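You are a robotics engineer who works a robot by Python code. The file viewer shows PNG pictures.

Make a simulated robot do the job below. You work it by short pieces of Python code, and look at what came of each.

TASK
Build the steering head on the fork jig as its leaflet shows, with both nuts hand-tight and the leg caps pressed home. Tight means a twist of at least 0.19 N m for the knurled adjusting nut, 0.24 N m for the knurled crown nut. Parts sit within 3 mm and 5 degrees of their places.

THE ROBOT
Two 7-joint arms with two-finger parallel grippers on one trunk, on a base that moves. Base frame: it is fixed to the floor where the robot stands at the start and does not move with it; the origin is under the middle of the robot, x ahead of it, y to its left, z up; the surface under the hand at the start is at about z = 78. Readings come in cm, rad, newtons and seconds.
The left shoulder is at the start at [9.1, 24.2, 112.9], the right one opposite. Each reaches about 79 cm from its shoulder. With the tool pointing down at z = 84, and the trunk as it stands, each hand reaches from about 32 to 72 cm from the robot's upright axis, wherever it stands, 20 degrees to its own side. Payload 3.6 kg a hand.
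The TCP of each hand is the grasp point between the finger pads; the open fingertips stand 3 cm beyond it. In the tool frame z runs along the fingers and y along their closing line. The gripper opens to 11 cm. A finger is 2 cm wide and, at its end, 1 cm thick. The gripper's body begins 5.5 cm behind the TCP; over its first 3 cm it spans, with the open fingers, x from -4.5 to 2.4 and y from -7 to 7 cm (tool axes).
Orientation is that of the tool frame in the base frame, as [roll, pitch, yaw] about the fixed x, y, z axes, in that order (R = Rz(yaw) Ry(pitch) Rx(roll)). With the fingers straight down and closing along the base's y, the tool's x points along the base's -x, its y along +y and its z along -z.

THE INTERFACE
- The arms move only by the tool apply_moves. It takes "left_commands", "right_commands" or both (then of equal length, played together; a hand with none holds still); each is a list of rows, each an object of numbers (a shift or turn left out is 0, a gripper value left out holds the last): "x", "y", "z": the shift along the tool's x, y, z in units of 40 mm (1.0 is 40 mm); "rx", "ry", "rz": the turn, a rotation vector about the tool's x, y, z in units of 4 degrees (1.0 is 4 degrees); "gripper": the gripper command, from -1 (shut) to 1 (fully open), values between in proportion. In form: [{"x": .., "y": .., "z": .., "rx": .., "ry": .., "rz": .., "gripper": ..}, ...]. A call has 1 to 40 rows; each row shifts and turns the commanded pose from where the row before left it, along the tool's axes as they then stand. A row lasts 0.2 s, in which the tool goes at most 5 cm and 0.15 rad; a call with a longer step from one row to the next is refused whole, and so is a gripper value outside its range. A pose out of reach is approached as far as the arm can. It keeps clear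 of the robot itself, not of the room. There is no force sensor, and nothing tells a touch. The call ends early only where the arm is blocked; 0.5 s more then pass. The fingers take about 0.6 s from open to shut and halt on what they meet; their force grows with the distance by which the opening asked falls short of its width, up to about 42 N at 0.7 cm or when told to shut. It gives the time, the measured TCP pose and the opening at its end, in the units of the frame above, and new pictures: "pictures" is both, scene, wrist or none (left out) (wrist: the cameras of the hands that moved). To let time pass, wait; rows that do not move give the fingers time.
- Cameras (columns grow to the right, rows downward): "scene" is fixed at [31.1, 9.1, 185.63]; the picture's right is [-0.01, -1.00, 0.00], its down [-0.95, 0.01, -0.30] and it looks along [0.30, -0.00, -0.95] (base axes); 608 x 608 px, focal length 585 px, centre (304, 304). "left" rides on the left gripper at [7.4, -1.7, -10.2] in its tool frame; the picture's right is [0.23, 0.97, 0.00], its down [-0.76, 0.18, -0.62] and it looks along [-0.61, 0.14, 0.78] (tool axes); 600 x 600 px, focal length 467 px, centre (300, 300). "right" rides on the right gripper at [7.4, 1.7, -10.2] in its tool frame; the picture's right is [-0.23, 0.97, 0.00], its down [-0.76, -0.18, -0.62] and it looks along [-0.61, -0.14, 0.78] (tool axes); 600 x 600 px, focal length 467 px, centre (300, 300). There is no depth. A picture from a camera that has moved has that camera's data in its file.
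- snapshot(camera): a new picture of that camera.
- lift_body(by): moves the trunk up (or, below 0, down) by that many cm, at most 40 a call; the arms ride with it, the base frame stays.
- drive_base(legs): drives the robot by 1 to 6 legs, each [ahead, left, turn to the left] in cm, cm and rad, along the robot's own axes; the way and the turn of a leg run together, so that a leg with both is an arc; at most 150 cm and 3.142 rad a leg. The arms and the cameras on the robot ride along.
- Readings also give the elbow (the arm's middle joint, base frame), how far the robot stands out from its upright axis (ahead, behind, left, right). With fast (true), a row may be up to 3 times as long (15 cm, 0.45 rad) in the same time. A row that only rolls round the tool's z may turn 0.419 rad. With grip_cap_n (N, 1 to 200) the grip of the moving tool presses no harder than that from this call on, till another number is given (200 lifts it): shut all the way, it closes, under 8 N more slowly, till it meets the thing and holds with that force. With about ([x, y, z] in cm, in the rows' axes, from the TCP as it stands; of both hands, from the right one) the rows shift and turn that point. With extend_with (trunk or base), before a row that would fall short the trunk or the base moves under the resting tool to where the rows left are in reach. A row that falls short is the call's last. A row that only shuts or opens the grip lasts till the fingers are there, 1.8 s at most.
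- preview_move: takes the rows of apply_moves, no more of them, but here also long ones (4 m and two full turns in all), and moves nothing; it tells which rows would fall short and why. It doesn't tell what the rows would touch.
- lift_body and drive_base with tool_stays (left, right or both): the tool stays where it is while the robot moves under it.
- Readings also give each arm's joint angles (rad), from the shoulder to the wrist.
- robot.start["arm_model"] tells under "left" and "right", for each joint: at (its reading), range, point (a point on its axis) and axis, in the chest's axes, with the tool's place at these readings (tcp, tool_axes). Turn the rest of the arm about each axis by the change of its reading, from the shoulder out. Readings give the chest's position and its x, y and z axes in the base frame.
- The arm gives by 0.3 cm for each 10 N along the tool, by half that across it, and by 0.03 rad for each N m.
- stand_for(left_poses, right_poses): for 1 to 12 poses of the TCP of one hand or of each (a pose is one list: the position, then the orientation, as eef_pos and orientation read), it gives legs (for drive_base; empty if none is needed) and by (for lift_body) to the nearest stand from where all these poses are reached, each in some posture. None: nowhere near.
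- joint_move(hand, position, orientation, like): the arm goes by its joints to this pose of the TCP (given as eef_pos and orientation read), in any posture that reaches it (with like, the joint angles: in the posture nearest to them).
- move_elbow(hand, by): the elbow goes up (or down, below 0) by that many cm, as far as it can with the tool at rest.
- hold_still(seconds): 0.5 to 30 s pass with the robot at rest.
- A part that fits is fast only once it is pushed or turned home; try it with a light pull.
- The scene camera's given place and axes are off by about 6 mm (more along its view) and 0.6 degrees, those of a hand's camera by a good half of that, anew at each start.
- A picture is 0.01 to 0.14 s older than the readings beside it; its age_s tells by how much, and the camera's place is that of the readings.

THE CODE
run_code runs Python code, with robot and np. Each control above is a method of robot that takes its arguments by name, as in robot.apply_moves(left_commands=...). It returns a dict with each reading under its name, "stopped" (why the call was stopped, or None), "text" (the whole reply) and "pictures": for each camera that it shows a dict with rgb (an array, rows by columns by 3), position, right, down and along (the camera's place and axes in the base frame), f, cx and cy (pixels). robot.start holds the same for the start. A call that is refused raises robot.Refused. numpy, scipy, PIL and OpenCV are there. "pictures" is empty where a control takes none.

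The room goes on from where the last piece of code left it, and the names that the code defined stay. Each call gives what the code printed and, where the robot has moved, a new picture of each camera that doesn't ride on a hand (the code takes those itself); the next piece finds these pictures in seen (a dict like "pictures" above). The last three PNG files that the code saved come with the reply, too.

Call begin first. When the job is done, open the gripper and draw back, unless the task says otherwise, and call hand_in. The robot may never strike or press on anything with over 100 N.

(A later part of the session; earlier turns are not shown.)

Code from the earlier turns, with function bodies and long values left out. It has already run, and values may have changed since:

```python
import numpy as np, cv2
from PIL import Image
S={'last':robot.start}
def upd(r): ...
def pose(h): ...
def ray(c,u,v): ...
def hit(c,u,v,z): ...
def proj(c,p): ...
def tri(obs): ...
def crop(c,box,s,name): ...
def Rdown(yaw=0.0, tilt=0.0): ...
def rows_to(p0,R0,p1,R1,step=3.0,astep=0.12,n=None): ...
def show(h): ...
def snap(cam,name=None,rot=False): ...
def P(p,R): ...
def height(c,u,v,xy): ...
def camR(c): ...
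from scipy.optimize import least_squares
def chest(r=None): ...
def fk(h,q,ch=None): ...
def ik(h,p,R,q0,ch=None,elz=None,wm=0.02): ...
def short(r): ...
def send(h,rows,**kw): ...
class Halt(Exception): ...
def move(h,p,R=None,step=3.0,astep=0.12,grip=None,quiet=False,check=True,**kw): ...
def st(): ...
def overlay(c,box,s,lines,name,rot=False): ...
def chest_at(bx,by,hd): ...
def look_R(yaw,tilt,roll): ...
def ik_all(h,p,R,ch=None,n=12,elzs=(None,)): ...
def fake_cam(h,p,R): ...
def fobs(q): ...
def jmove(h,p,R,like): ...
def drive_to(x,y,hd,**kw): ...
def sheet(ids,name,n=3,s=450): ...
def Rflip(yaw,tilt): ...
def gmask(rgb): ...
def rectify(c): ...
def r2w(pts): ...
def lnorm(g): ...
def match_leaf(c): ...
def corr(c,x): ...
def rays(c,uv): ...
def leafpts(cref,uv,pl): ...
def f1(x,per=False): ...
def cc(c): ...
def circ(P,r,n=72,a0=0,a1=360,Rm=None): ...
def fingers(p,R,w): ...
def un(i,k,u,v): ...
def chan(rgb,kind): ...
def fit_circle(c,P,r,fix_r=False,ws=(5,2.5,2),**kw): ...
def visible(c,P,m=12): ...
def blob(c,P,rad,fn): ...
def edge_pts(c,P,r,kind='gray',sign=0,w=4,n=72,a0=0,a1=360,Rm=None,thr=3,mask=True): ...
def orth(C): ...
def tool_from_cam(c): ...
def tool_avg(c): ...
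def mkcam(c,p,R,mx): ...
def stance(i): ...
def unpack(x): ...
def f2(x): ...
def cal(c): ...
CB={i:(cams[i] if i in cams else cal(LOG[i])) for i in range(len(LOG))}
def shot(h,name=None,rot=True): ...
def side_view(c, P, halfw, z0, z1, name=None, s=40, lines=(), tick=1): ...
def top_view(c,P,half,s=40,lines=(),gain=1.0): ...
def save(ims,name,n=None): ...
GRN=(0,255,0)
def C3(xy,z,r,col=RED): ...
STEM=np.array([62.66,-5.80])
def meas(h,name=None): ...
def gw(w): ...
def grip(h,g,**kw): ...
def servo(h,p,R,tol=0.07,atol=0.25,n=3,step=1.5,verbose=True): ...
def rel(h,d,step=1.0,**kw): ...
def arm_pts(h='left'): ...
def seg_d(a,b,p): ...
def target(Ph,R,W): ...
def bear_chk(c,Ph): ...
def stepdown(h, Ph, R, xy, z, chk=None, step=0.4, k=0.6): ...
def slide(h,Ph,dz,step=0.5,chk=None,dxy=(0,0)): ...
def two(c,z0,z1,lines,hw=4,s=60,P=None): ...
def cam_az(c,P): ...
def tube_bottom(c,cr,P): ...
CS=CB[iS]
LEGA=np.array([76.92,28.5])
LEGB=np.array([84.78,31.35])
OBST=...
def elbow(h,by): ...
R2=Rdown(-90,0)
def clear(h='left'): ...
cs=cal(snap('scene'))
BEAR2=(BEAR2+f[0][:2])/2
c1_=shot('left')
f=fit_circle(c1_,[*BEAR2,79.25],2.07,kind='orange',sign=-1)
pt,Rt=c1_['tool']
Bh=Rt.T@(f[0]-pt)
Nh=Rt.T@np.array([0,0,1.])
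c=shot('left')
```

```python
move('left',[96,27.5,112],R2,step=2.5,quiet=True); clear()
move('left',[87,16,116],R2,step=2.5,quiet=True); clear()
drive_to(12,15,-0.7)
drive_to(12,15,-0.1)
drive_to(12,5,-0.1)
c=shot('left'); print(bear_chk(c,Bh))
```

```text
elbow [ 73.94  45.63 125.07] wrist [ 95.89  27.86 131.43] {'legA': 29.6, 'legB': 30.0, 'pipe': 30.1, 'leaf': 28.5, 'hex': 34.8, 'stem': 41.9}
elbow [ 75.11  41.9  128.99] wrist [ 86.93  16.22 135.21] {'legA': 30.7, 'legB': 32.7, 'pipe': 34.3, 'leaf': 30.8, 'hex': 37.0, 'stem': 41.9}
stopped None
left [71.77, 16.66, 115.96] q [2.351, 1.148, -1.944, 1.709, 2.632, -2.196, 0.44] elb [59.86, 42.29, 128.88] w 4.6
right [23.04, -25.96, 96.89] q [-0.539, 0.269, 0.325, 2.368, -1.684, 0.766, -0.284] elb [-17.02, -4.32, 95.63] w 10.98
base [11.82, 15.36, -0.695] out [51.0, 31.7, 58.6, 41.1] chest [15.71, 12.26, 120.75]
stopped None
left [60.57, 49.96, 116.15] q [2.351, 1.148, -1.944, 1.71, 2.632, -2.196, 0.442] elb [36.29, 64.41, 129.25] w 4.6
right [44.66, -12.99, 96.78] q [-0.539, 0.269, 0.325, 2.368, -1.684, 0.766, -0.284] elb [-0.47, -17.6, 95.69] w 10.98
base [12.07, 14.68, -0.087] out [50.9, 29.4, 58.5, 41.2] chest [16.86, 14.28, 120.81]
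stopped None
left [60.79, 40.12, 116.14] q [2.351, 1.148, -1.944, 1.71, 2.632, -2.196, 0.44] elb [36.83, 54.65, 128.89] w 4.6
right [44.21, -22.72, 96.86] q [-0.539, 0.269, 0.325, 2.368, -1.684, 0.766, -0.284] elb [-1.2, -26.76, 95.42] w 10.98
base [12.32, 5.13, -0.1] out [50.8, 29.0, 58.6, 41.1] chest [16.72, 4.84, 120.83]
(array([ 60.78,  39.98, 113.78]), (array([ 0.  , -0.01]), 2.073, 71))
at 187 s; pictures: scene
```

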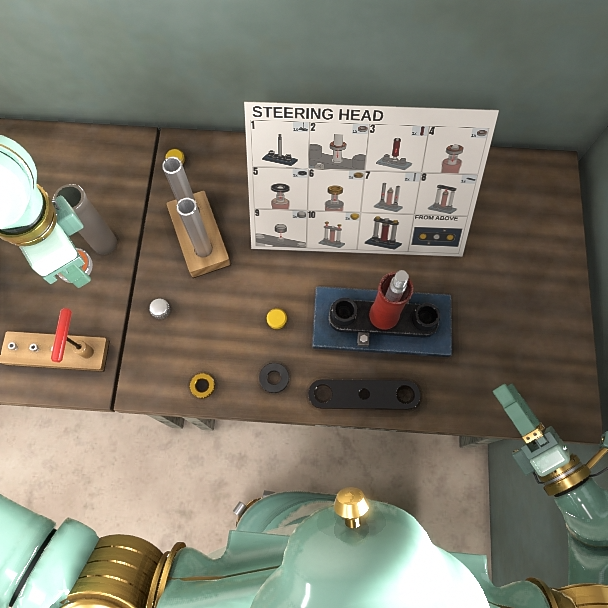

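```python
R4=Rdown(-45,0)
move('left',target(Bh,R4,[*STEM,109]),R4,step=2.5,quiet=True)
move('left',target(Bh,R4,[*STEM,105.4]),R4,step=1.2,quiet=True)
c=servo('left',target(Bh,R4,[*STEM,105.2]),R4); print(bear_chk(c,Bh))
cr=shot('right'); a=side_view(cr,STEM,4,96,107,s=60,lines=[C3(STEM,103.1,1.0),C3(STEM,104.0,2.35,GRN)])
save([a,top_view(c,[*STEM,103.2],3.3,100,[C3(STEM,103.2,0.9),C3(STEM,97.8,2.72,GRN)])],'a.png')
```

```text
servo 3 at [ 62.71  -5.7  107.75] err [0.07 0.06 0.2 ] deg [-0.04  0.07  0.31]
(array([ 62.73,  -5.75, 105.4 ]), (array([-0., -0.]), 2.072, 72))
at 194 s; pictures: scene, a.png
```

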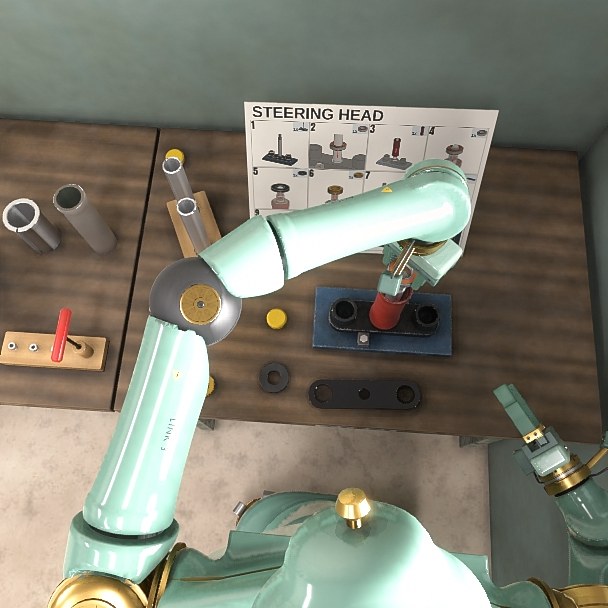

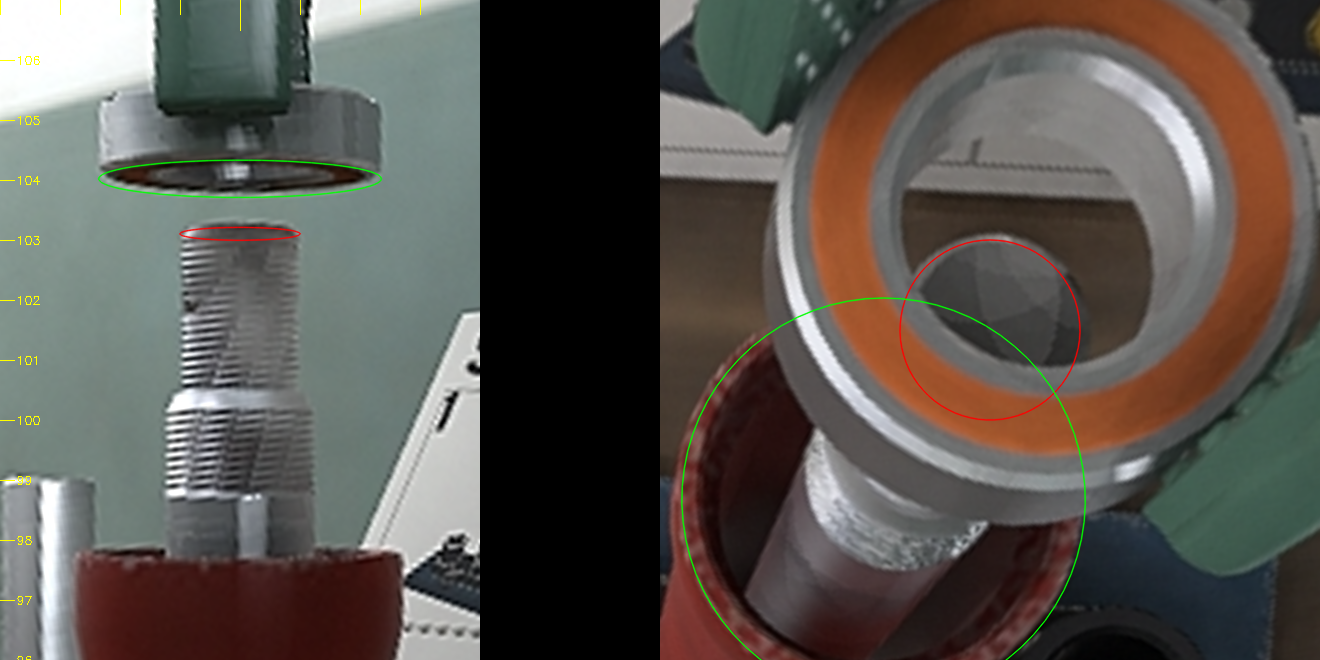

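```python
ok=True
for z in (103.5,102.4,102.0,101.6,101.1,100.4):
    e,c=stepdown('left',Bh,R4,STEM,z,bear_chk)
    if e>0.3: ok=False;break
if ok:
    cur,lag0,c=slide('left',Bh,-1.1,step=0.4,chk=bear_chk)
    for dz in (-0.25,-0.25,-0.25,-0.2,-0.2):
        cur,lag,c=slide('left',Bh,dz,step=0.13,chk=bear_chk)
        if lag[2]-lag0[2]>0.25: break
cr=shot('right'); a=side_view(cr,STEM,4,95,104,s=70)
save([a,np.rot90(c['rgb'],2)],'a.png')
```

```text
z 103.50 err [-0.15  0.13 -0.14] lag [-0.1  -0.09 -0.14] deg [0.03 0.07 0.23] w 4.6 (array([-0., -0.]), 2.071, 72)
z 102.40 err [-0.08  0.01  0.05] lag [-0.11 -0.13 -0.09] deg [0.02 0.13 0.32] w 4.6 (array([-0., -0.]), 2.07, 72)
z 102.00 err [0.11 0.02 0.03] lag [ 0.03 -0.11 -0.05] deg [ 0.    0.12 -0.25] w 4.6 (array([-0., -0.]), 2.07, 72)
z 101.60 err [ 0.1  -0.1  -0.03] lag [ 0.09 -0.22 -0.09] deg [-0.01  0.21 -0.22] w 4.6 (array([ 0., -0.]), 2.07, 65)
z 101.10 err [ 0.08 -0.    0.07] lag [ 0.13 -0.18 -0.02] deg [ 0.08 -0.03  0.06] w 4.6 (array([-0., -0.]), 2.07, 58)
z 100.40 err [ 0.02 -0.07  0.15] lag [ 0.1  -0.25  0.14] deg [ 0.05 -0.21  0.05] w 4.6 (array([-0.,  0.]), 2.07, 56)
at [62.62 -5.83 99.35] lag [ 0.05 -0.21  0.03] deg [ 0.18 -0.12 -0.  ] w 4.6 (array([-0.,  0.]), 2.07, 56)
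at [62.68 -5.85 99.04] lag [ 0.11 -0.24 -0.03] deg [ 0.29 -0.13 -0.01] w 4.6 (array([-0.,  0.]), 2.07, 56)
at [62.61 -5.88 98.88] lag [ 0.04 -0.26  0.06] deg [ 0.2  -0.11  0.04] w 4.6 (array([-0.,  0.]), 2.071, 56)
at [62.67 -5.86 98.63] lag [ 0.1  -0.25  0.06] deg [ 0.25 -0.03  0.08] w 4.6 (array([-0.,  0.]), 2.07, 54)
at [62.61 -5.88 98.53] lag [ 0.04 -0.26  0.16] deg [ 0.24 -0.15  0.03] w 4.6 (array([-0.,  0.]), 2.071, 54)
at [62.63 -5.86 98.52] lag [ 0.05 -0.24  0.35] deg [ 0.15 -0.12 -0.02] w 4.6 (array([-0.,  0.]), 2.071, 53)
at 204 s; pictures: scene, a.png
```

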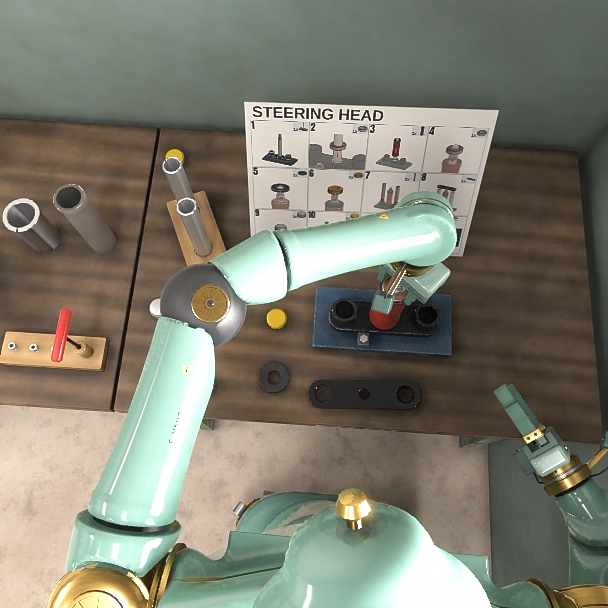

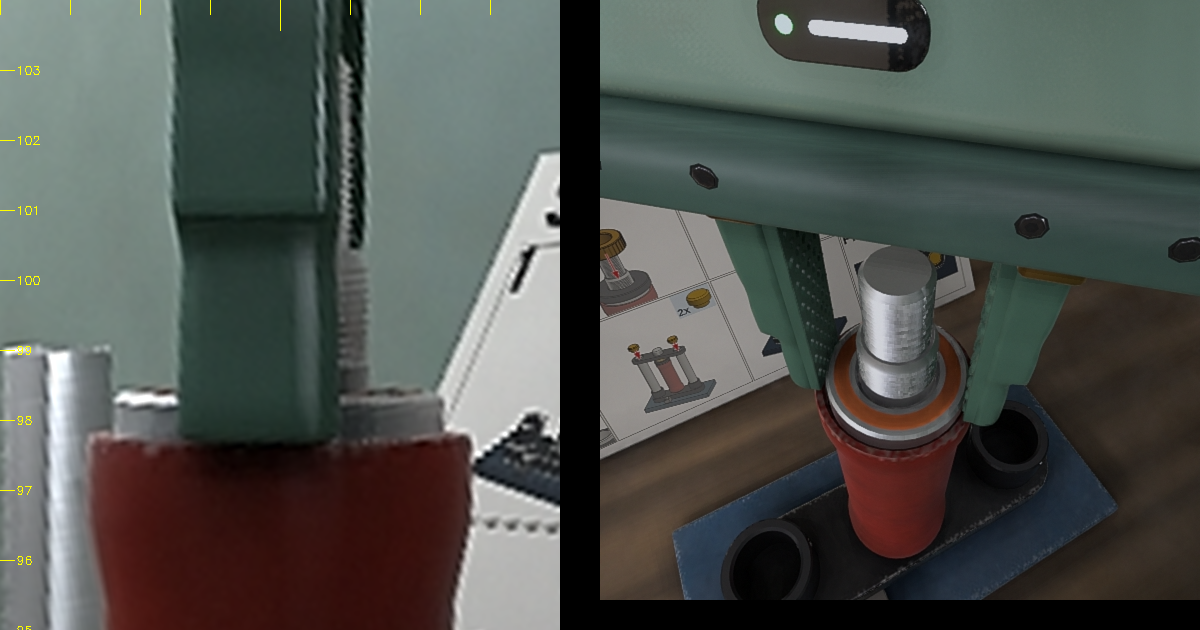

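```python
rel('left',[0,0,0.35],step=0.2)
grip('left',gw(5.6)); rel('left',[0,0,1.6],step=0.8)
cr=shot('right'); a=side_view(cr,STEM,4,95,104,s=70)
grip('left',gw(3.2))
TIP=np.array([0,0,3.])
cur,lag0,c=slide('left',TIP,-0.7,step=0.35)
for dz in (-0.3,-0.25,-0.25,-0.25,-0.2):
    cur,lag,c=slide('left',TIP,dz,step=0.13)
    if lag[2]-lag0[2]>0.4: break
rel('left',[0,0,3],step=0.75); grip('left',gw(7.5)); rel('left',[0,0,6],step=2)
cr=shot('right'); b=side_view(cr,STEM,4,95,104,s=70); save([a,b],'a.png')
WASH=hit(CS,274,377,78.6)[:2]; NUT=hit(CS,202.5,384.5,79.3)[:2]; print(WASH,NUT)
```

```text
width 5.56 None
width 3.16 None
at [62.59 -5.7  98.73] lag [ 0.04 -0.14 -0.04] deg [0.36 0.02 0.03] w 3.16 
at [62.67 -5.71 98.45] lag [ 0.13 -0.15 -0.02] deg [ 0.36  0.07 -0.  ] w 3.16 
at [62.55 -5.73 98.2 ] lag [ 0.01 -0.16 -0.02] deg [ 0.3   0.07 -0.02] w 3.16 
at [62.56 -5.74 98.19] lag [ 0.02 -0.17  0.22] deg [ 0.27  0.03 -0.01] w 3.16 
at [62.56 -5.78 98.19] lag [ 0.02 -0.21  0.47] deg [ 0.27  0.03 -0.  ] w 3.16 
width 7.46 None
[52.27 14.74] [50.87 27.85]
at 215 s; pictures: scene, a.png
```

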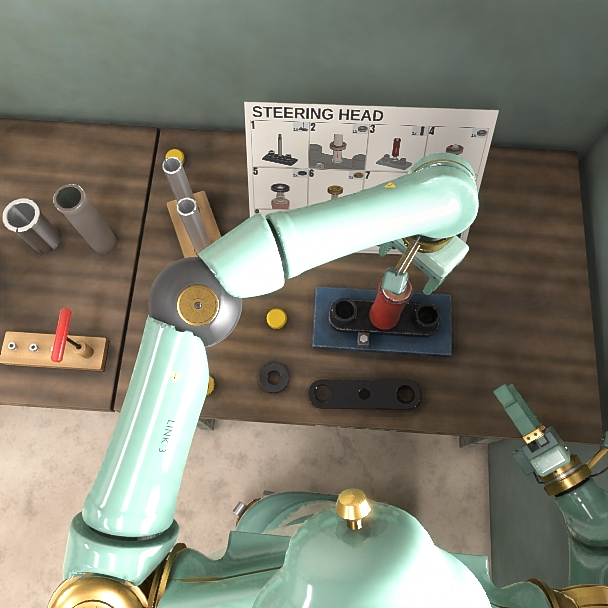

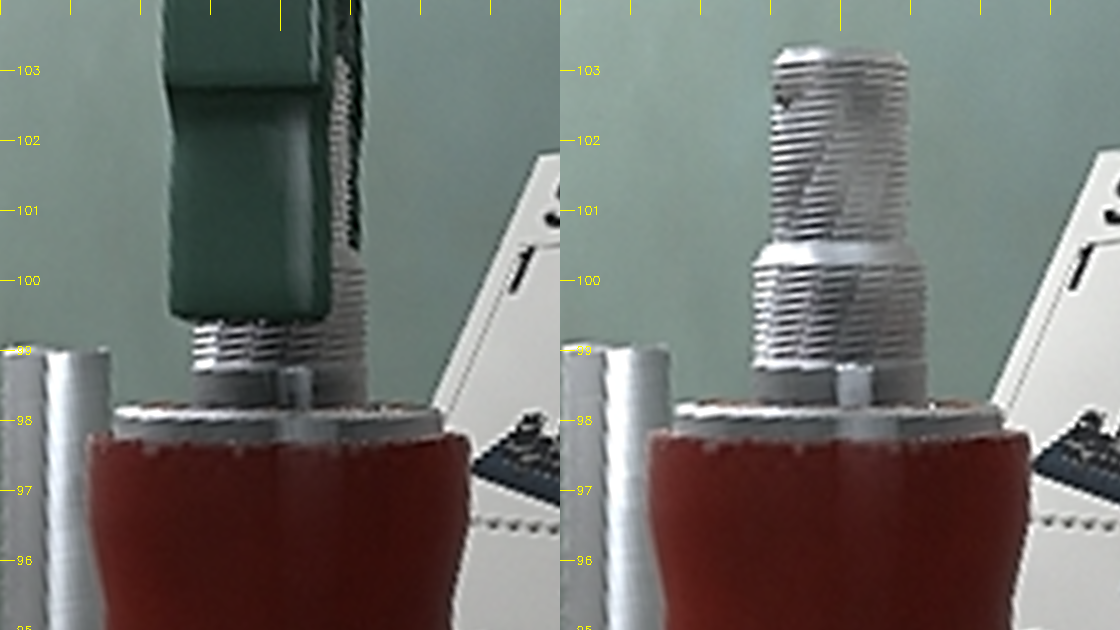

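```python
move('left',[56,10,108],R4,step=2.5,quiet=True)
move('left',[*WASH,92],R4,step=2.5,quiet=True); clear()
c=shot('left'); ia=c['id']
move('left',[*WASH,85],R4,step=2,quiet=True); clear()
c=shot('left')
save([side_view(CB[16],WASH,3.5,76,81,s=70,lines=[C3(WASH,78.05,2.7),C3(WASH,78.65,2.7,GRN)]),side_view(CB[16],NUT,3.5,76,81,s=70,lines=[C3(NUT,78.05,2.2),C3(NUT,79.25,2.2,GRN)]),top_view(c,[*WASH,78.65],3.5,70,[C3(WASH,78.65,2.7,GRN),C3(WASH,78.65,1.3,GRN)],1.6),top_view(CB[5],[*NUT,79.25],3.5,70,[C3(NUT,79.25,2.2,GRN),C3(NUT,79.25,1.25,GRN)],1.2)],'a.png',2)
st()
```

```text
elbow [ 49.93  40.86 122.96] wrist [ 52.27  14.62 110.96] {'legA': 29.6, 'legB': 36.9, 'pipe': 40.0, 'leaf': 41.6, 'hex': 33.6, 'stem': 24.3}
elbow [ 50.43  39.75 118.15] wrist [ 52.41  14.55 104.04] {'legA': 26.6, 'legB': 34.3, 'pipe': 37.1, 'leaf': 40.7, 'hex': 29.6, 'stem': 22.8}
left [52.36, 14.47, 84.97] q [1.681, 0.543, -2.103, 1.977, 1.674, -1.279, 1.175] elb [50.49, 39.82, 118.03] w 7.46
right [44.2, -22.71, 96.93] q [-0.541, 0.272, 0.328, 2.381, -1.689, 0.764, -0.269] elb [-0.94, -26.98, 95.07] w 10.98
base [12.32, 5.15, -0.1] out [44.6, 29.0, 45.4, 41.2] chest [16.82, 4.85, 120.47]
at 219 s; pictures: scene, a.png
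```

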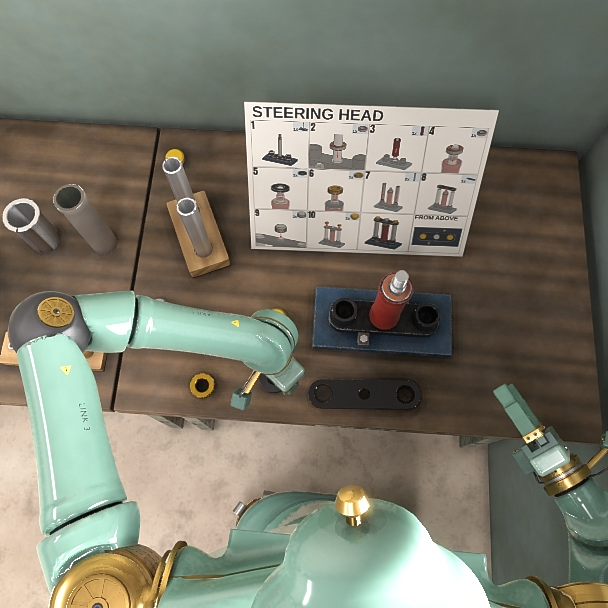

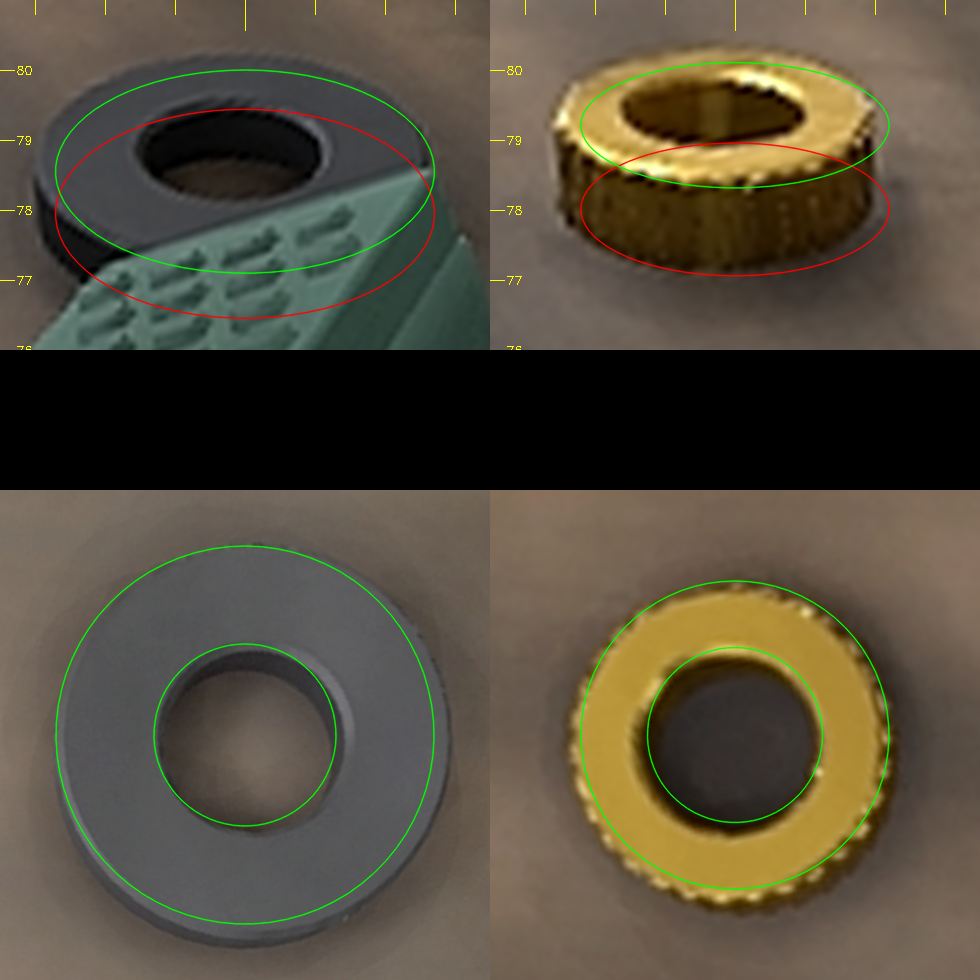

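```python
def fit_cyl(cs,xy,r,z0,z1,kind,sign,free=('z1','r'),ws=(7,3,2),thr=1,spread=80):
    x=np.array([xy[0],xy[1],r,z1],float)
    for w in ws:
        E=[]
        for c in cs:
            az=cam_az(c,x[:2])
            E.append((c,0,edge_pts(c,[x[0],x[1],z0],x[2],kind=kind,sign=sign,w=w,n=40,a0=az-spread,a1=az+spread,thr=thr)))
            E.append((c,1,edge_pts(c,[x[0],x[1],x[3]],x[2],kind=kind,sign=sign,w=w,n=40,a0=az+180-spread,a1=az+180+spread,thr=thr)))
        def f(y):
            o=[]
            for c,k,e in E:
                if len(e)==0: continue
                z=y[3] if k else z0; d=rays(c,e); W=c['position']+d*((z-c['position'][2])/d[:,2])[:,None]
                o.append((np.linalg.norm(W[:,:2]-y[:2],axis=1)-y[2])/0.03)
            o.append([(y[2]-r)*(0.1 if 'r' in free else 1e3),(y[3]-z1)*(0.1 if 'z1' in free else 1e3)])
            return np.concatenate(o)
        s=least_squares(f,x,loss='cauchy'); x=s.x
    return x,float(np.median(np.abs(s.fun))*0.03),len(s.fun)
print(fit_cyl([c],WASH+[-0.1,-0.1],2.8,78.05,78.7,'orange',1))
print(fit_cyl([c,CB[ia],CB[4],CB[11],CB[12],CB[13]],WASH+[-0.1,-0.1],2.8,78.05,78.7,'orange',1))
print(fit_cyl([CB[4],CB[5],CB[10],CB[11],CB[12],CB[14]],NUT+[-0.1,0.1],2.25,78.05,79.25,'yellow',-1))
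```

```text
(array([52.15, 14.63,  2.82, 78.72]), 0.007102259352936624, 82)
(array([52.1 , 14.66,  2.76, 78.92]), 0.023944279104158195, 477)
(array([50.74, 27.89,  2.13, 79.57]), 0.03128446188151601, 409)
at 219 s; pictures: none, as the robot has not moved
```

```python
WASH=np.array([52.14,14.64])
move('left',[WASH[0],WASH[1]+0.15,82.2],R4,step=1,quiet=True)
c=servo('left',[*WASH,81.7],R4,n=2)
for z in (81.35,81.15): e,c=stepdown('left',np.zeros(3),R4,WASH,z,step=0.2)
print(fit_cyl([c],WASH,2.8,78.05,78.75,'orange',1,free=()))
grip('left',-1,grip_cap_n=30)
c1_=shot('left'); f=fit_cyl([c1_],WASH,2.8,78.05,78.75,'orange',1,free=()); pt,Rt=c1_['tool']; Wh=Rt.T@(np.array([*f[0][:2],78.75])-pt); print(f,pt,Wh)
rel('left',[0,0,4],step=1); c=shot('left')
save([np.rot90(c1_['rgb'],2),np.rot90(c['rgb'],2)],'l.png')
```

```text
servo 1 at [52.1  14.64 81.74] err [-0.04  0.    0.04] deg [ 0.07  0.12 -0.06]
z 81.35 err [ 0.08 -0.01  0.05] lag [ 0.15 -0.24  0.01] deg [0.04 0.07 0.03] w 7.46 
z 81.15 err [-0.07  0.08  0.  ] lag [ 0.05 -0.15  0.02] deg [ 0.04  0.02 -0.02] w 7.46 
(array([52.14, 14.66,  2.81, 78.75]), 0.008163196185632549, 82)
width 5.47 None
(array([52.15, 14.68,  2.81, 78.75]), 0.008078605961724605, 71) [52.11 14.71 81.15] [-0.06  0.    2.4 ]
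at 225 s; pictures: scene, l.png
```

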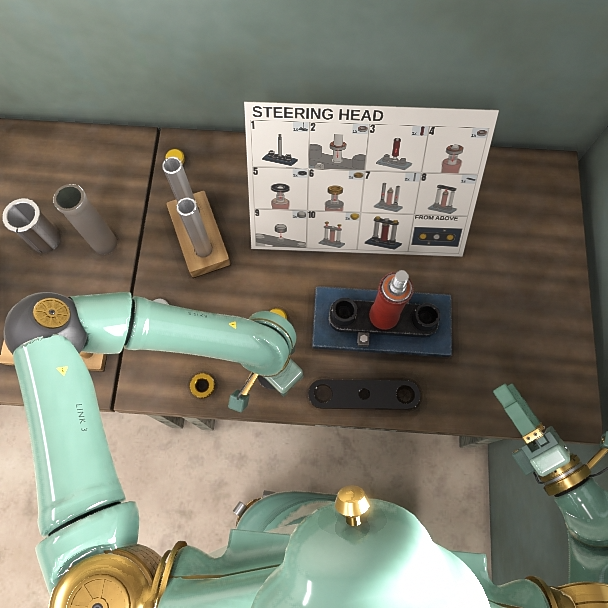

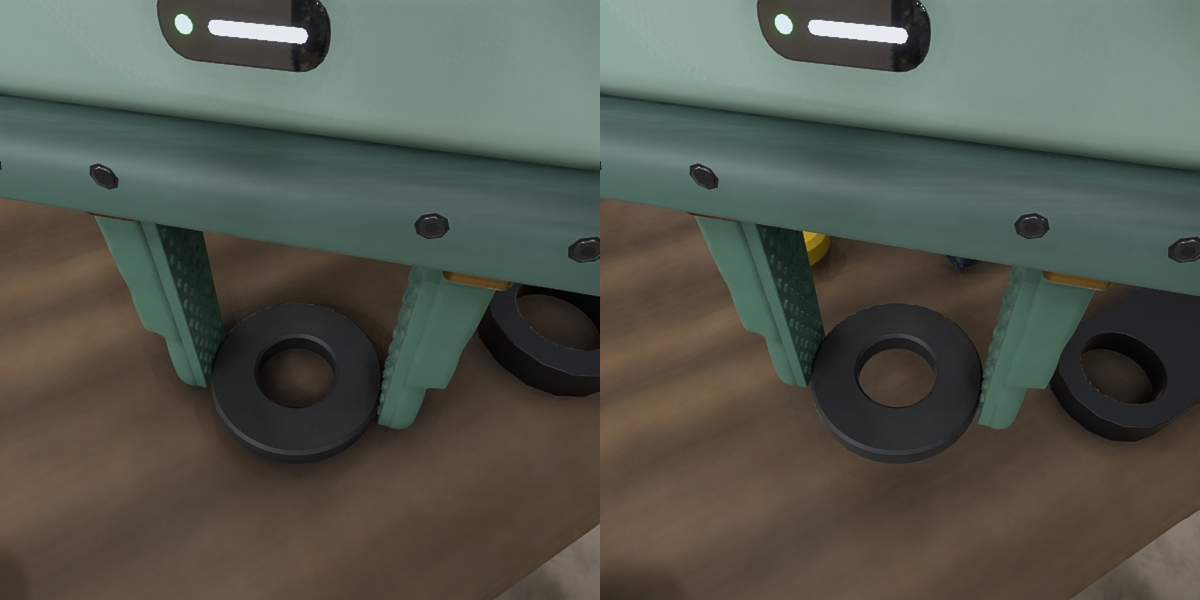

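```python
move('left',[54,13,110],R4,step=2.5,quiet=True)
move('left',target(Wh,R4,[*STEM,108]),R4,step=2.5,quiet=True)
move('left',target(Wh,R4,[*STEM,105.0]),R4,step=1.2,quiet=True)
c=servo('left',target(Wh,R4,[*STEM,104.7]),R4,n=2)
pw=c['tool'][0]+c['tool'][1]@Wh
cr=shot('right'); a=side_view(cr,STEM,4,96,107,s=60,lines=[C3(STEM,103.1,1.0),C3(pw,pw[2]-0.7,2.8,GRN)])
save([a,top_view(c,[*STEM,103.2],3.6,90,[C3(STEM,103.2,0.9),C3(pw,pw[2],1.4,GRN)],1.5)],'a.png')
```

```text
servo 2 at [ 62.69  -5.8  107.19] err [ 0.07 -0.04  0.08] deg [ 0.05  0.11 -0.02]
at 231 s; pictures: scene, a.png
```

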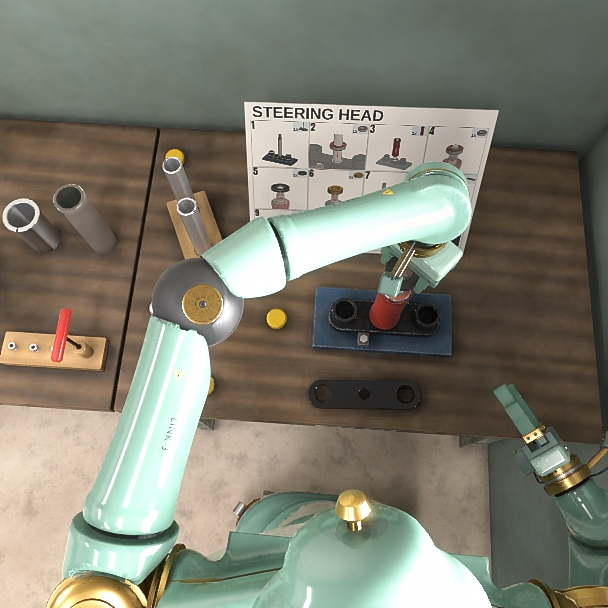

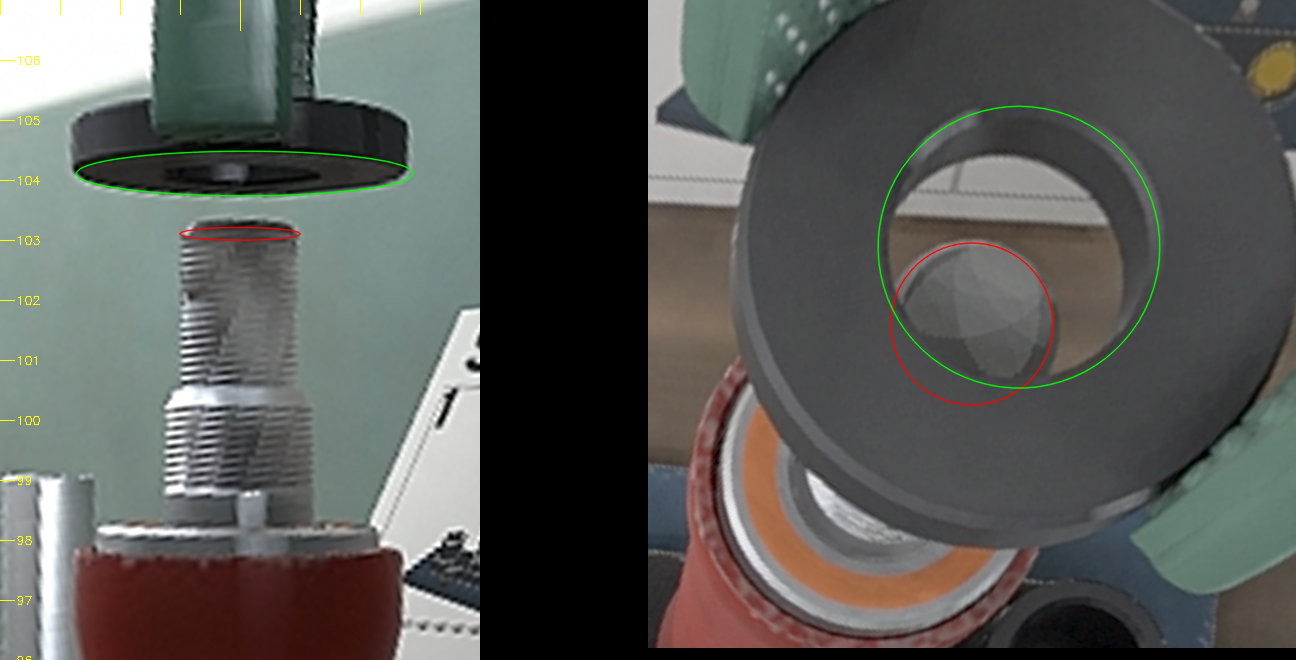

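```python
ok=True
for z in (103.0,101.9,101.5,101.1,100.6,100.0):
    e,c=stepdown('left',Wh,R4,STEM,z)
    if e>0.3: ok=False;break
if ok:
    cur,lag0,c=slide('left',Wh,-0.6,step=0.3)
    for dz in (-0.25,-0.25,-0.2,-0.2,-0.2):
        cur,lag,c=slide('left',Wh,dz,step=0.13)
        if lag[2]-lag0[2]>0.22: break
cr=shot('right'); a=side_view(cr,STEM,4,95,104,s=70)
if ok and cur[2]<99.15:
    rel('left',[0,0,0.2]); grip('left',gw(7.2)); rel('left',[0,0,8.5],step=1.5)
cr=shot('right'); b=side_view(cr,STEM,4,95,104,s=70); save([a,b],'a.png')
```

```text
z 103.00 err [0.05 0.03 0.16] lag [ 0.18 -0.15  0.02] deg [ 0.03  0.09 -0.02] w 5.47 
z 101.90 err [-0.14 -0.11 -0.1 ] lag [ 0.02 -0.28 -0.08] deg [0.08 0.17 0.01] w 5.47 
z 101.50 err [-0.05  0.04  0.01] lag [ 0.02 -0.2  -0.08] deg [ 0.06  0.07 -0.04] w 5.47 
z 101.10 err [ 0.16 -0.02  0.1 ] lag [ 0.18 -0.23  0.02] deg [ 0.14 -0.45 -0.  ] w 5.47 
z 100.60 err [ 0.08  0.02 -0.08] lag [ 0.21 -0.21 -0.06] deg [0.16 0.05 0.1 ] w 5.47 
z 100.00 err [ 0.03 -0.06 -0.08] lag [ 0.21 -0.28 -0.14] deg [0.18 0.05 0.12] w 5.47 
at [62.72 -5.84 99.36] lag [ 0.24 -0.26 -0.1 ] deg [ 0.31 -0.    0.05] w 5.47 
at [62.74 -5.85 99.23] lag [ 0.25 -0.27  0.01] deg [ 0.37 -0.14  0.05] w 5.47 
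at [62.73 -5.83 99.01] lag [ 0.24 -0.24  0.05] deg [ 0.36 -0.08  0.09] w 5.47 
at [62.73 -5.82 99.01] lag [ 0.24 -0.24  0.25] deg [ 0.36 -0.07  0.1 ] w 5.47 
width 7.2 None
at 242 s; pictures: scene, a.png
```

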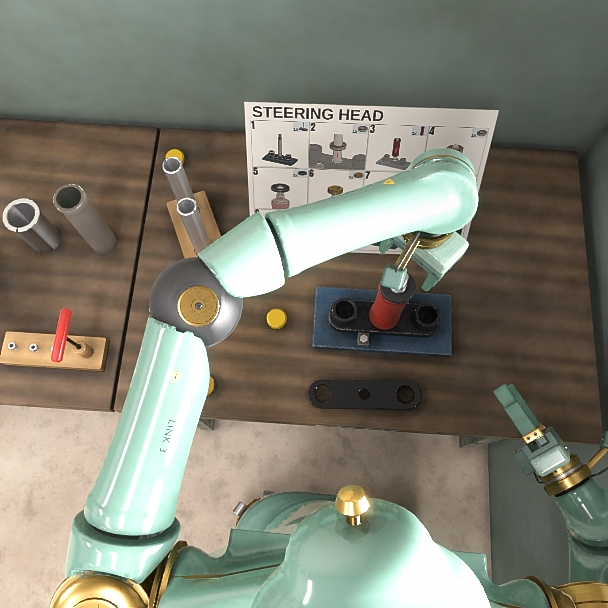

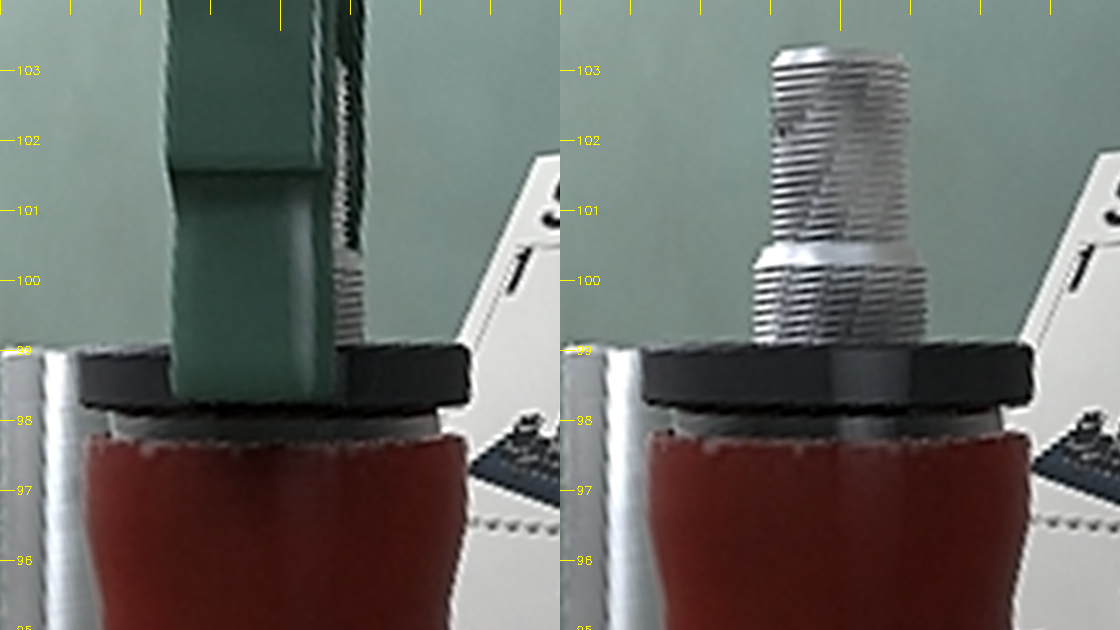

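```python
NUT=np.array([50.74,27.89]); R6=Rdown(-45,0)
move('left',[55,15,108],R6,step=2.5,quiet=True,grip=gw(6.4))
move('left',[*NUT,90],R6,step=2.5,quiet=True); clear(); ca=shot('left')
move('left',[NUT[0],NUT[1]+0.2,84],R6,step=2,quiet=True); clear()
c=servo('left',[*NUT,83.5],R6,n=2)
print(fit_cyl([c],NUT,2.2,78.05,79.45,'yellow',-1,free=('r',)))
for z in (79.35,79.45,79.55): print(z,[fit_circle(k,[*NUT,z],1.3,kind='yellow',sign=1,ws=(8,4,2)) for k in (c,ca,CB[11],CB[12])])
save([top_view(c,[*NUT,79.45],3,110,[C3(NUT,79.45,2.2,GRN),C3(NUT,79.45,1.25,GRN)]),np.rot90(c['rgb'],2)],'a.png'); st()
```

```text
elbow [ 41.25  52.8  120.26] wrist [ 50.74  27.8  109.15] {'legA': 28.1, 'legB': 35.7, 'pipe': 38.5, 'leaf': 43.7, 'hex': 26.9, 'stem': 36.2}
elbow [ 42.37  51.67 117.51] wrist [ 50.73  27.99 103.1 ] {'legA': 26.5, 'legB': 34.5, 'pipe': 36.4, 'leaf': 43.5, 'hex': 23.3, 'stem': 35.8}
servo 2 at [50.8  28.   83.49] err [ 0.06  0.11 -0.01] deg [0.09 0.02 0.04]
(array([50.65, 27.93,  2.16, 79.45]), 0.013777134782638756, 74)
79.35 [(array([50.66, 27.93, 79.35]), np.float64(1.2696277712062465), 72, 0.11492496648584777), (array([50.65, 27.83, 79.35]), np.float64(1.26777367158839), 72, 0.09931691010597585), (array([50.7 , 27.89, 79.35]), np.float64(1.2657290428293575), 72, 0.10508291969456982), (array([50.72, 27.92, 79.35]), np.float64(1.2627457375188673), 72, 0.1394961123280481)]
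79.45 [(array([50.62, 27.95, 79.45]), np.float64(1.2612237011962466), 72, 0.11493015785034882), (array([50.62, 27.84, 79.45]), np.float64(1.261904933663914), 72, 0.0993302825014349), (array([50.69, 27.91, 79.45]), np.float64(1.2628304975907896), 72, 0.10509271620826363), (array([50.73, 27.95, 79.45]), np.float64(1.2597880192056916), 72, 0.13948697426086776)]
79.55 [(array([50.58, 27.98, 79.55]), np.float64(1.2528197464712507), 72, 0.11492822511585121), (array([50.59, 27.86, 79.55]), np.float64(1.2560362530495106), 72, 0.0993280048557694), (array([50.69, 27.94, 79.55]), np.float64(1.2599319943127236), 72, 0.10509938298513069), (array([50.74, 27.98, 79.55]), np.float64(1.2568303853967968), 72, 0.1394780496908179)]
left [50.79, 28.06, 83.54] q [1.63, 1.0, -2.129, 2.122, 1.529, -1.267, 0.904] elb [42.39, 51.7, 117.45] w 6.5
right [44.2, -22.71, 96.89] q [-0.541, 0.272, 0.33, 2.382, -1.691, 0.766, -0.265] elb [-0.99, -27.16, 95.0] w 10.98
base [12.32, 5.15, -0.1] out [41.7, 29.0, 56.4, 41.2] chest [16.86, 4.82, 120.42]
at 249 s; pictures: scene, a.png
```

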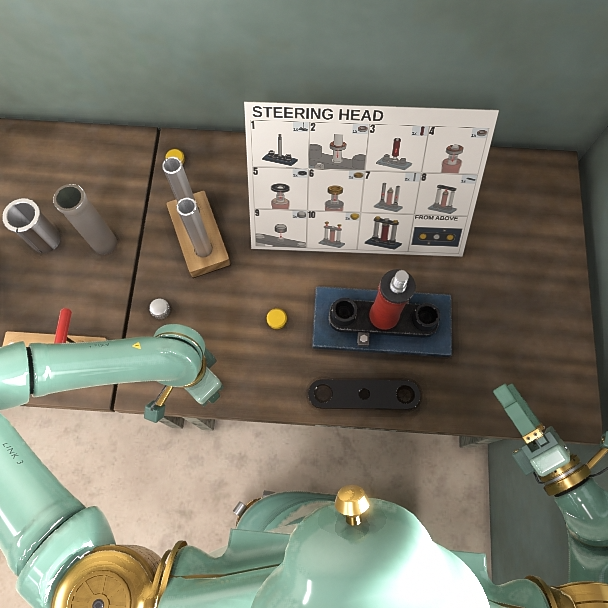

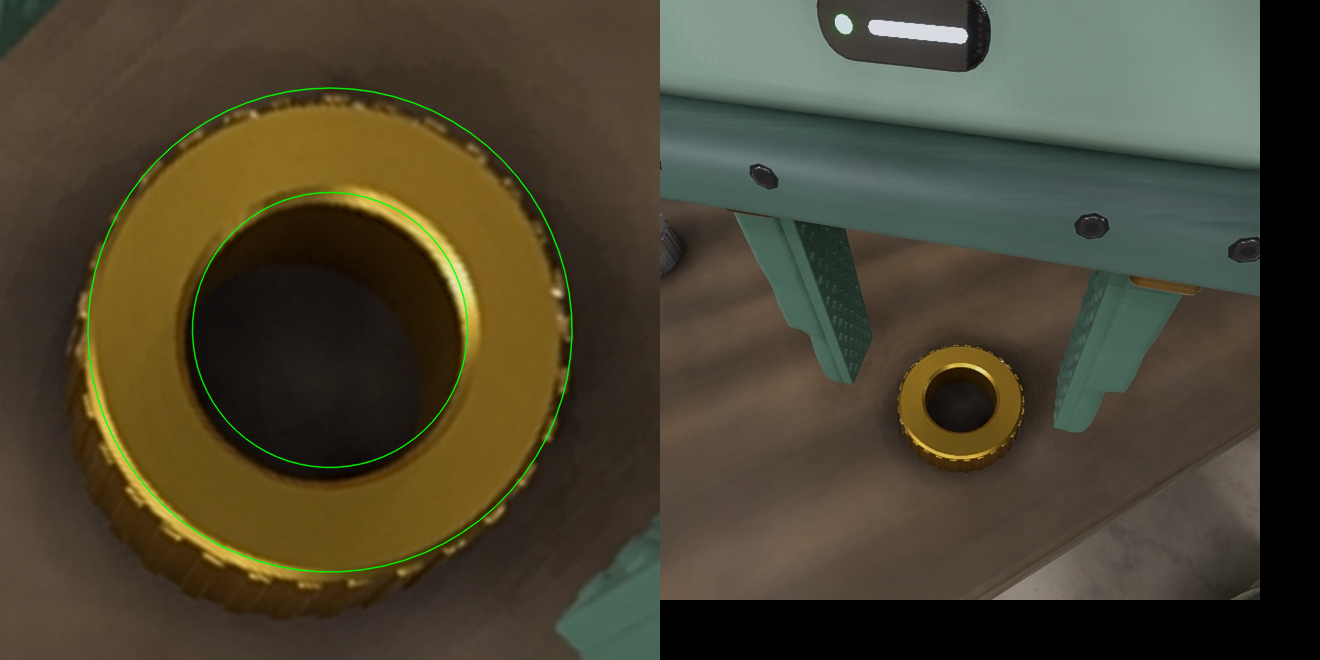

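```python
NUT=np.array([50.67,27.9])
for z in (82.2,81.6,81.35): e,c=stepdown('left',np.zeros(3),R6,NUT,z,step=0.4,k=0.7)
def nut_chk(c,Ph):
    p,R=c['tool']; pb=p+R@Ph; f=fit_circle(c,pb,1.265,kind='yellow',sign=1,ws=(6,3,2))
    return pb,(f[0][:2]-pb[:2],round(float(f[1]),3),f[2]) if f else None
f=fit_circle(c,[*NUT,79.38],1.265,kind='yellow',sign=1); print(f,c['tool'][1].T@(f[0]-c['tool'][0]))
grip('left',-1,grip_cap_n=30)
c1_=shot('left'); f=fit_circle(c1_,[*NUT,79.38],1.265,kind='yellow',sign=1); pt,Rt=c1_['tool']; Nh=Rt.T@(f[0]-pt); print(f,pt,Nh)
rel('left',[0,0,4],step=1); c=shot('left'); print(nut_chk(c,Nh))
Image.fromarray(np.rot90(c['rgb'],2)).save('l.png')
move('left',[54,22,109],R6,step=2.5,quiet=True)
R6s=Rdown(40,0)
move('left',target(Nh,R6s,[*STEM,108]),R6s,step=2.5,quiet=True); print(S['last']['text'])
```

```text
z 82.20 err [ 0.02 -0.06  0.25] lag [-0.02 -0.12  0.17] deg [0.04 0.06 0.07] w 6.5 
z 81.60 err [ 0.11 -0.07 -0.25] lag [ 0.07 -0.17 -0.08] deg [0.01 0.1  0.04] w 6.5 
z 81.35 err [-0.02  0.04 -0.02] lag [ 0.02 -0.11 -0.11] deg [0.07 0.04 0.09] w 6.5 
(array([50.59, 27.96, 79.38]), np.float64(1.2650588730681607), 72, 0.1176840623998397) [ 0.06 -0.03  1.95]
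width 4.34 None
(array([50.57, 28.  , 79.38]), np.float64(1.2648759119371402), 71, 0.12632167785043089) [50.66 27.96 81.31] [ 0.08 -0.03  1.93]
(array([50.72, 28.03, 83.56]), (array([-0.01,  0.  ]), 1.276, 67))
time_s: 260.2
left_eef_pos: [62.64, -6.11, 110.02]
left_orientation: [3.141, -0.003, -2.438]
left_gripper_width: 4.34
left_joint angles: [2.105, -0.115, -1.932, 1.061, 2.656, -1.731, 2.402]
left_elbow: [49.03, 19.43, 131.44]
right_eef_pos: [44.22, -22.72, 96.91]
right_orientation: [-1.631, -0.452, -1.05]
right_gripper_width: 10.98
right_joint angles: [-0.541, 0.274, 0.328, 2.381, -1.689, 0.763, -0.267]
right_elbow: [-1.09, -26.75, 95.39]
left joints allow a turn about the tool's z of: [6.109, -0.698]
trunk travel left (down, up): [-31.8, 44.5]
robot x, y, heading: [12.33, 5.14, -0.1]
stands out: [57.2, 29.1, 30.1, 41.2]
chest position: [16.84, 4.97, 120.52]
chest axes: [[0.9861, -0.1005, -0.1322], [0.1014, 0.9948, 0.0], [0.1315, -0.0134, 0.9912]]
at 260 s; pictures: scene, l.png
```

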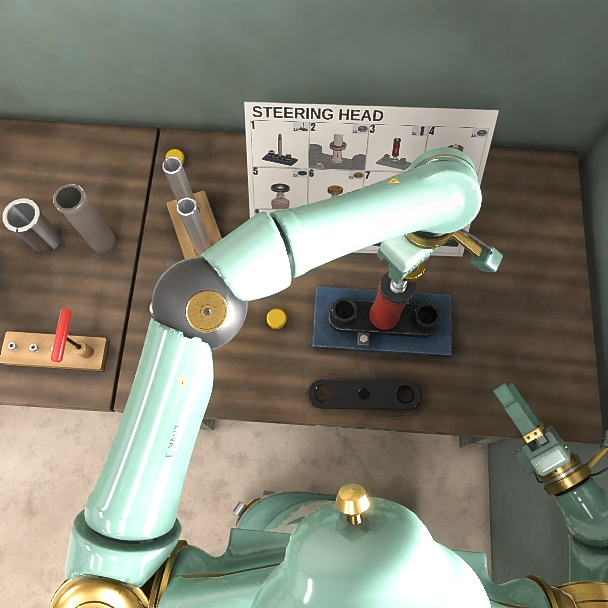

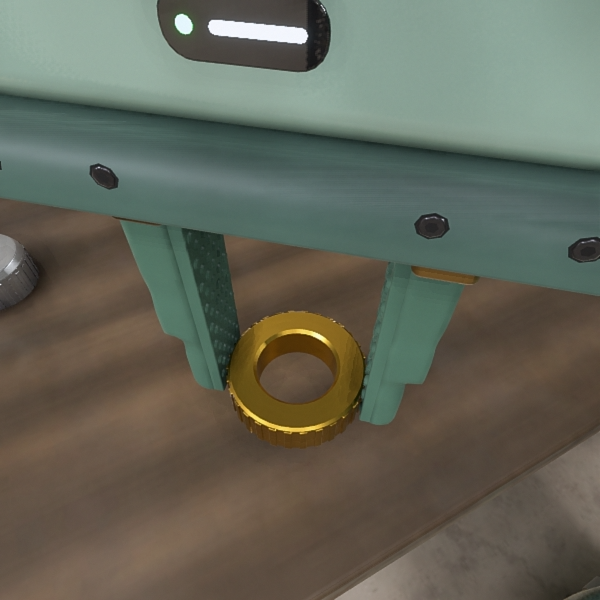

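```python
move('left',target(Nh,R6s,[STEM[0],STEM[1]+0.2,105.6]),R6s,step=1.2,quiet=True)
c=servo('left',target(Nh,R6s,[*STEM,105.3]),R6s,n=2); print(nut_chk(c,Nh))
pw=c['tool'][0]+c['tool'][1]@Nh
cr=shot('right'); a=side_view(cr,STEM,4,97,107,s=60,lines=[C3(STEM,103.1,1.0),C3(pw,pw[2]-1.35,2.2,GRN)])
ok=True
for z in (103.8,102.6,102.2,101.9):
    e,c=stepdown('left',Nh,R6s,STEM,z,nut_chk)
    if e>0.3: ok=False;break
if ok:
    cur,lag0,c=slide('left',Nh,-0.15,step=0.15,chk=nut_chk)
    for dz in [-0.2]*8:
        cur,lag,c=slide('left',Nh,dz,step=0.1,chk=nut_chk)
        if lag[2]-lag0[2]>0.22: break
cr=shot('right'); b=side_view(cr,STEM,4,97,107,s=60); save([a,b,np.rot90(c['rgb'],2)],'a.png')
```

```text
servo 2 at [ 62.64  -5.88 107.21] err [-0.06 -0.16 -0.02] deg [ 0.54 -0.36 -0.39]
(array([ 62.61,  -5.94, 105.28]), (array([0.  , 0.01]), 1.287, 56))
z 103.80 err [-0.09  0.12  0.  ] lag [-0.1  -0.31  0.07] deg [ 0.31 -0.31 -0.34] w 4.34 (array([0.  , 0.01]), 1.282, 62)
z 102.60 err [-0.11  0.07 -0.08] lag [-0.18 -0.29 -0.  ] deg [ 0.29 -0.37  0.15] w 4.34 (array([0.05, 0.08]), 1.363, 51)
z 102.20 err [0.06 0.16 0.01] lag [-0.06 -0.15  0.  ] deg [-0.18  0.28  0.24] w 4.34 (array([0.06, 0.09]), 1.359, 48)
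z 101.90 err [0.04 0.02 0.03] lag [-0.04 -0.19  0.03] deg [-0.21  0.25  0.16] w 4.34 (array([0.01, 0.08]), 1.333, 37)
at [ 62.81  -5.75 101.84] lag [ 0.06 -0.16  0.1 ] deg [-0.05  0.17  0.39] w 4.34 (array([0.01, 0.08]), 1.331, 36)
at [ 62.66  -5.84 101.58] lag [-0.08 -0.25  0.04] deg [-0.13  0.2   0.44] w 4.34 (array([0.  , 0.03]), 1.296, 41)
at [ 62.7   -5.86 101.61] lag [-0.03 -0.27  0.27] deg [-0.1   0.41  0.31] w 4.34 (array([-0.  ,  0.03]), 1.293, 42)
at [ 62.64  -5.95 101.16] lag [-0.09 -0.36  0.01] deg [-0.08  0.36  0.29] w 4.34 (array([-0.  ,  0.02]), 1.293, 43)
at [ 62.61  -5.97 101.08] lag [-0.12 -0.38  0.13] deg [0.01 0.38 0.31] w 4.35 (array([-0.01,  0.01]), 1.295, 42)
at [ 62.61  -5.97 101.08] lag [-0.13 -0.37  0.33] deg [-0.05  0.32  0.31] w 4.34 (array([-0.01,  0.01]), 1.293, 40)
at 270 s; pictures: scene, a.png
```

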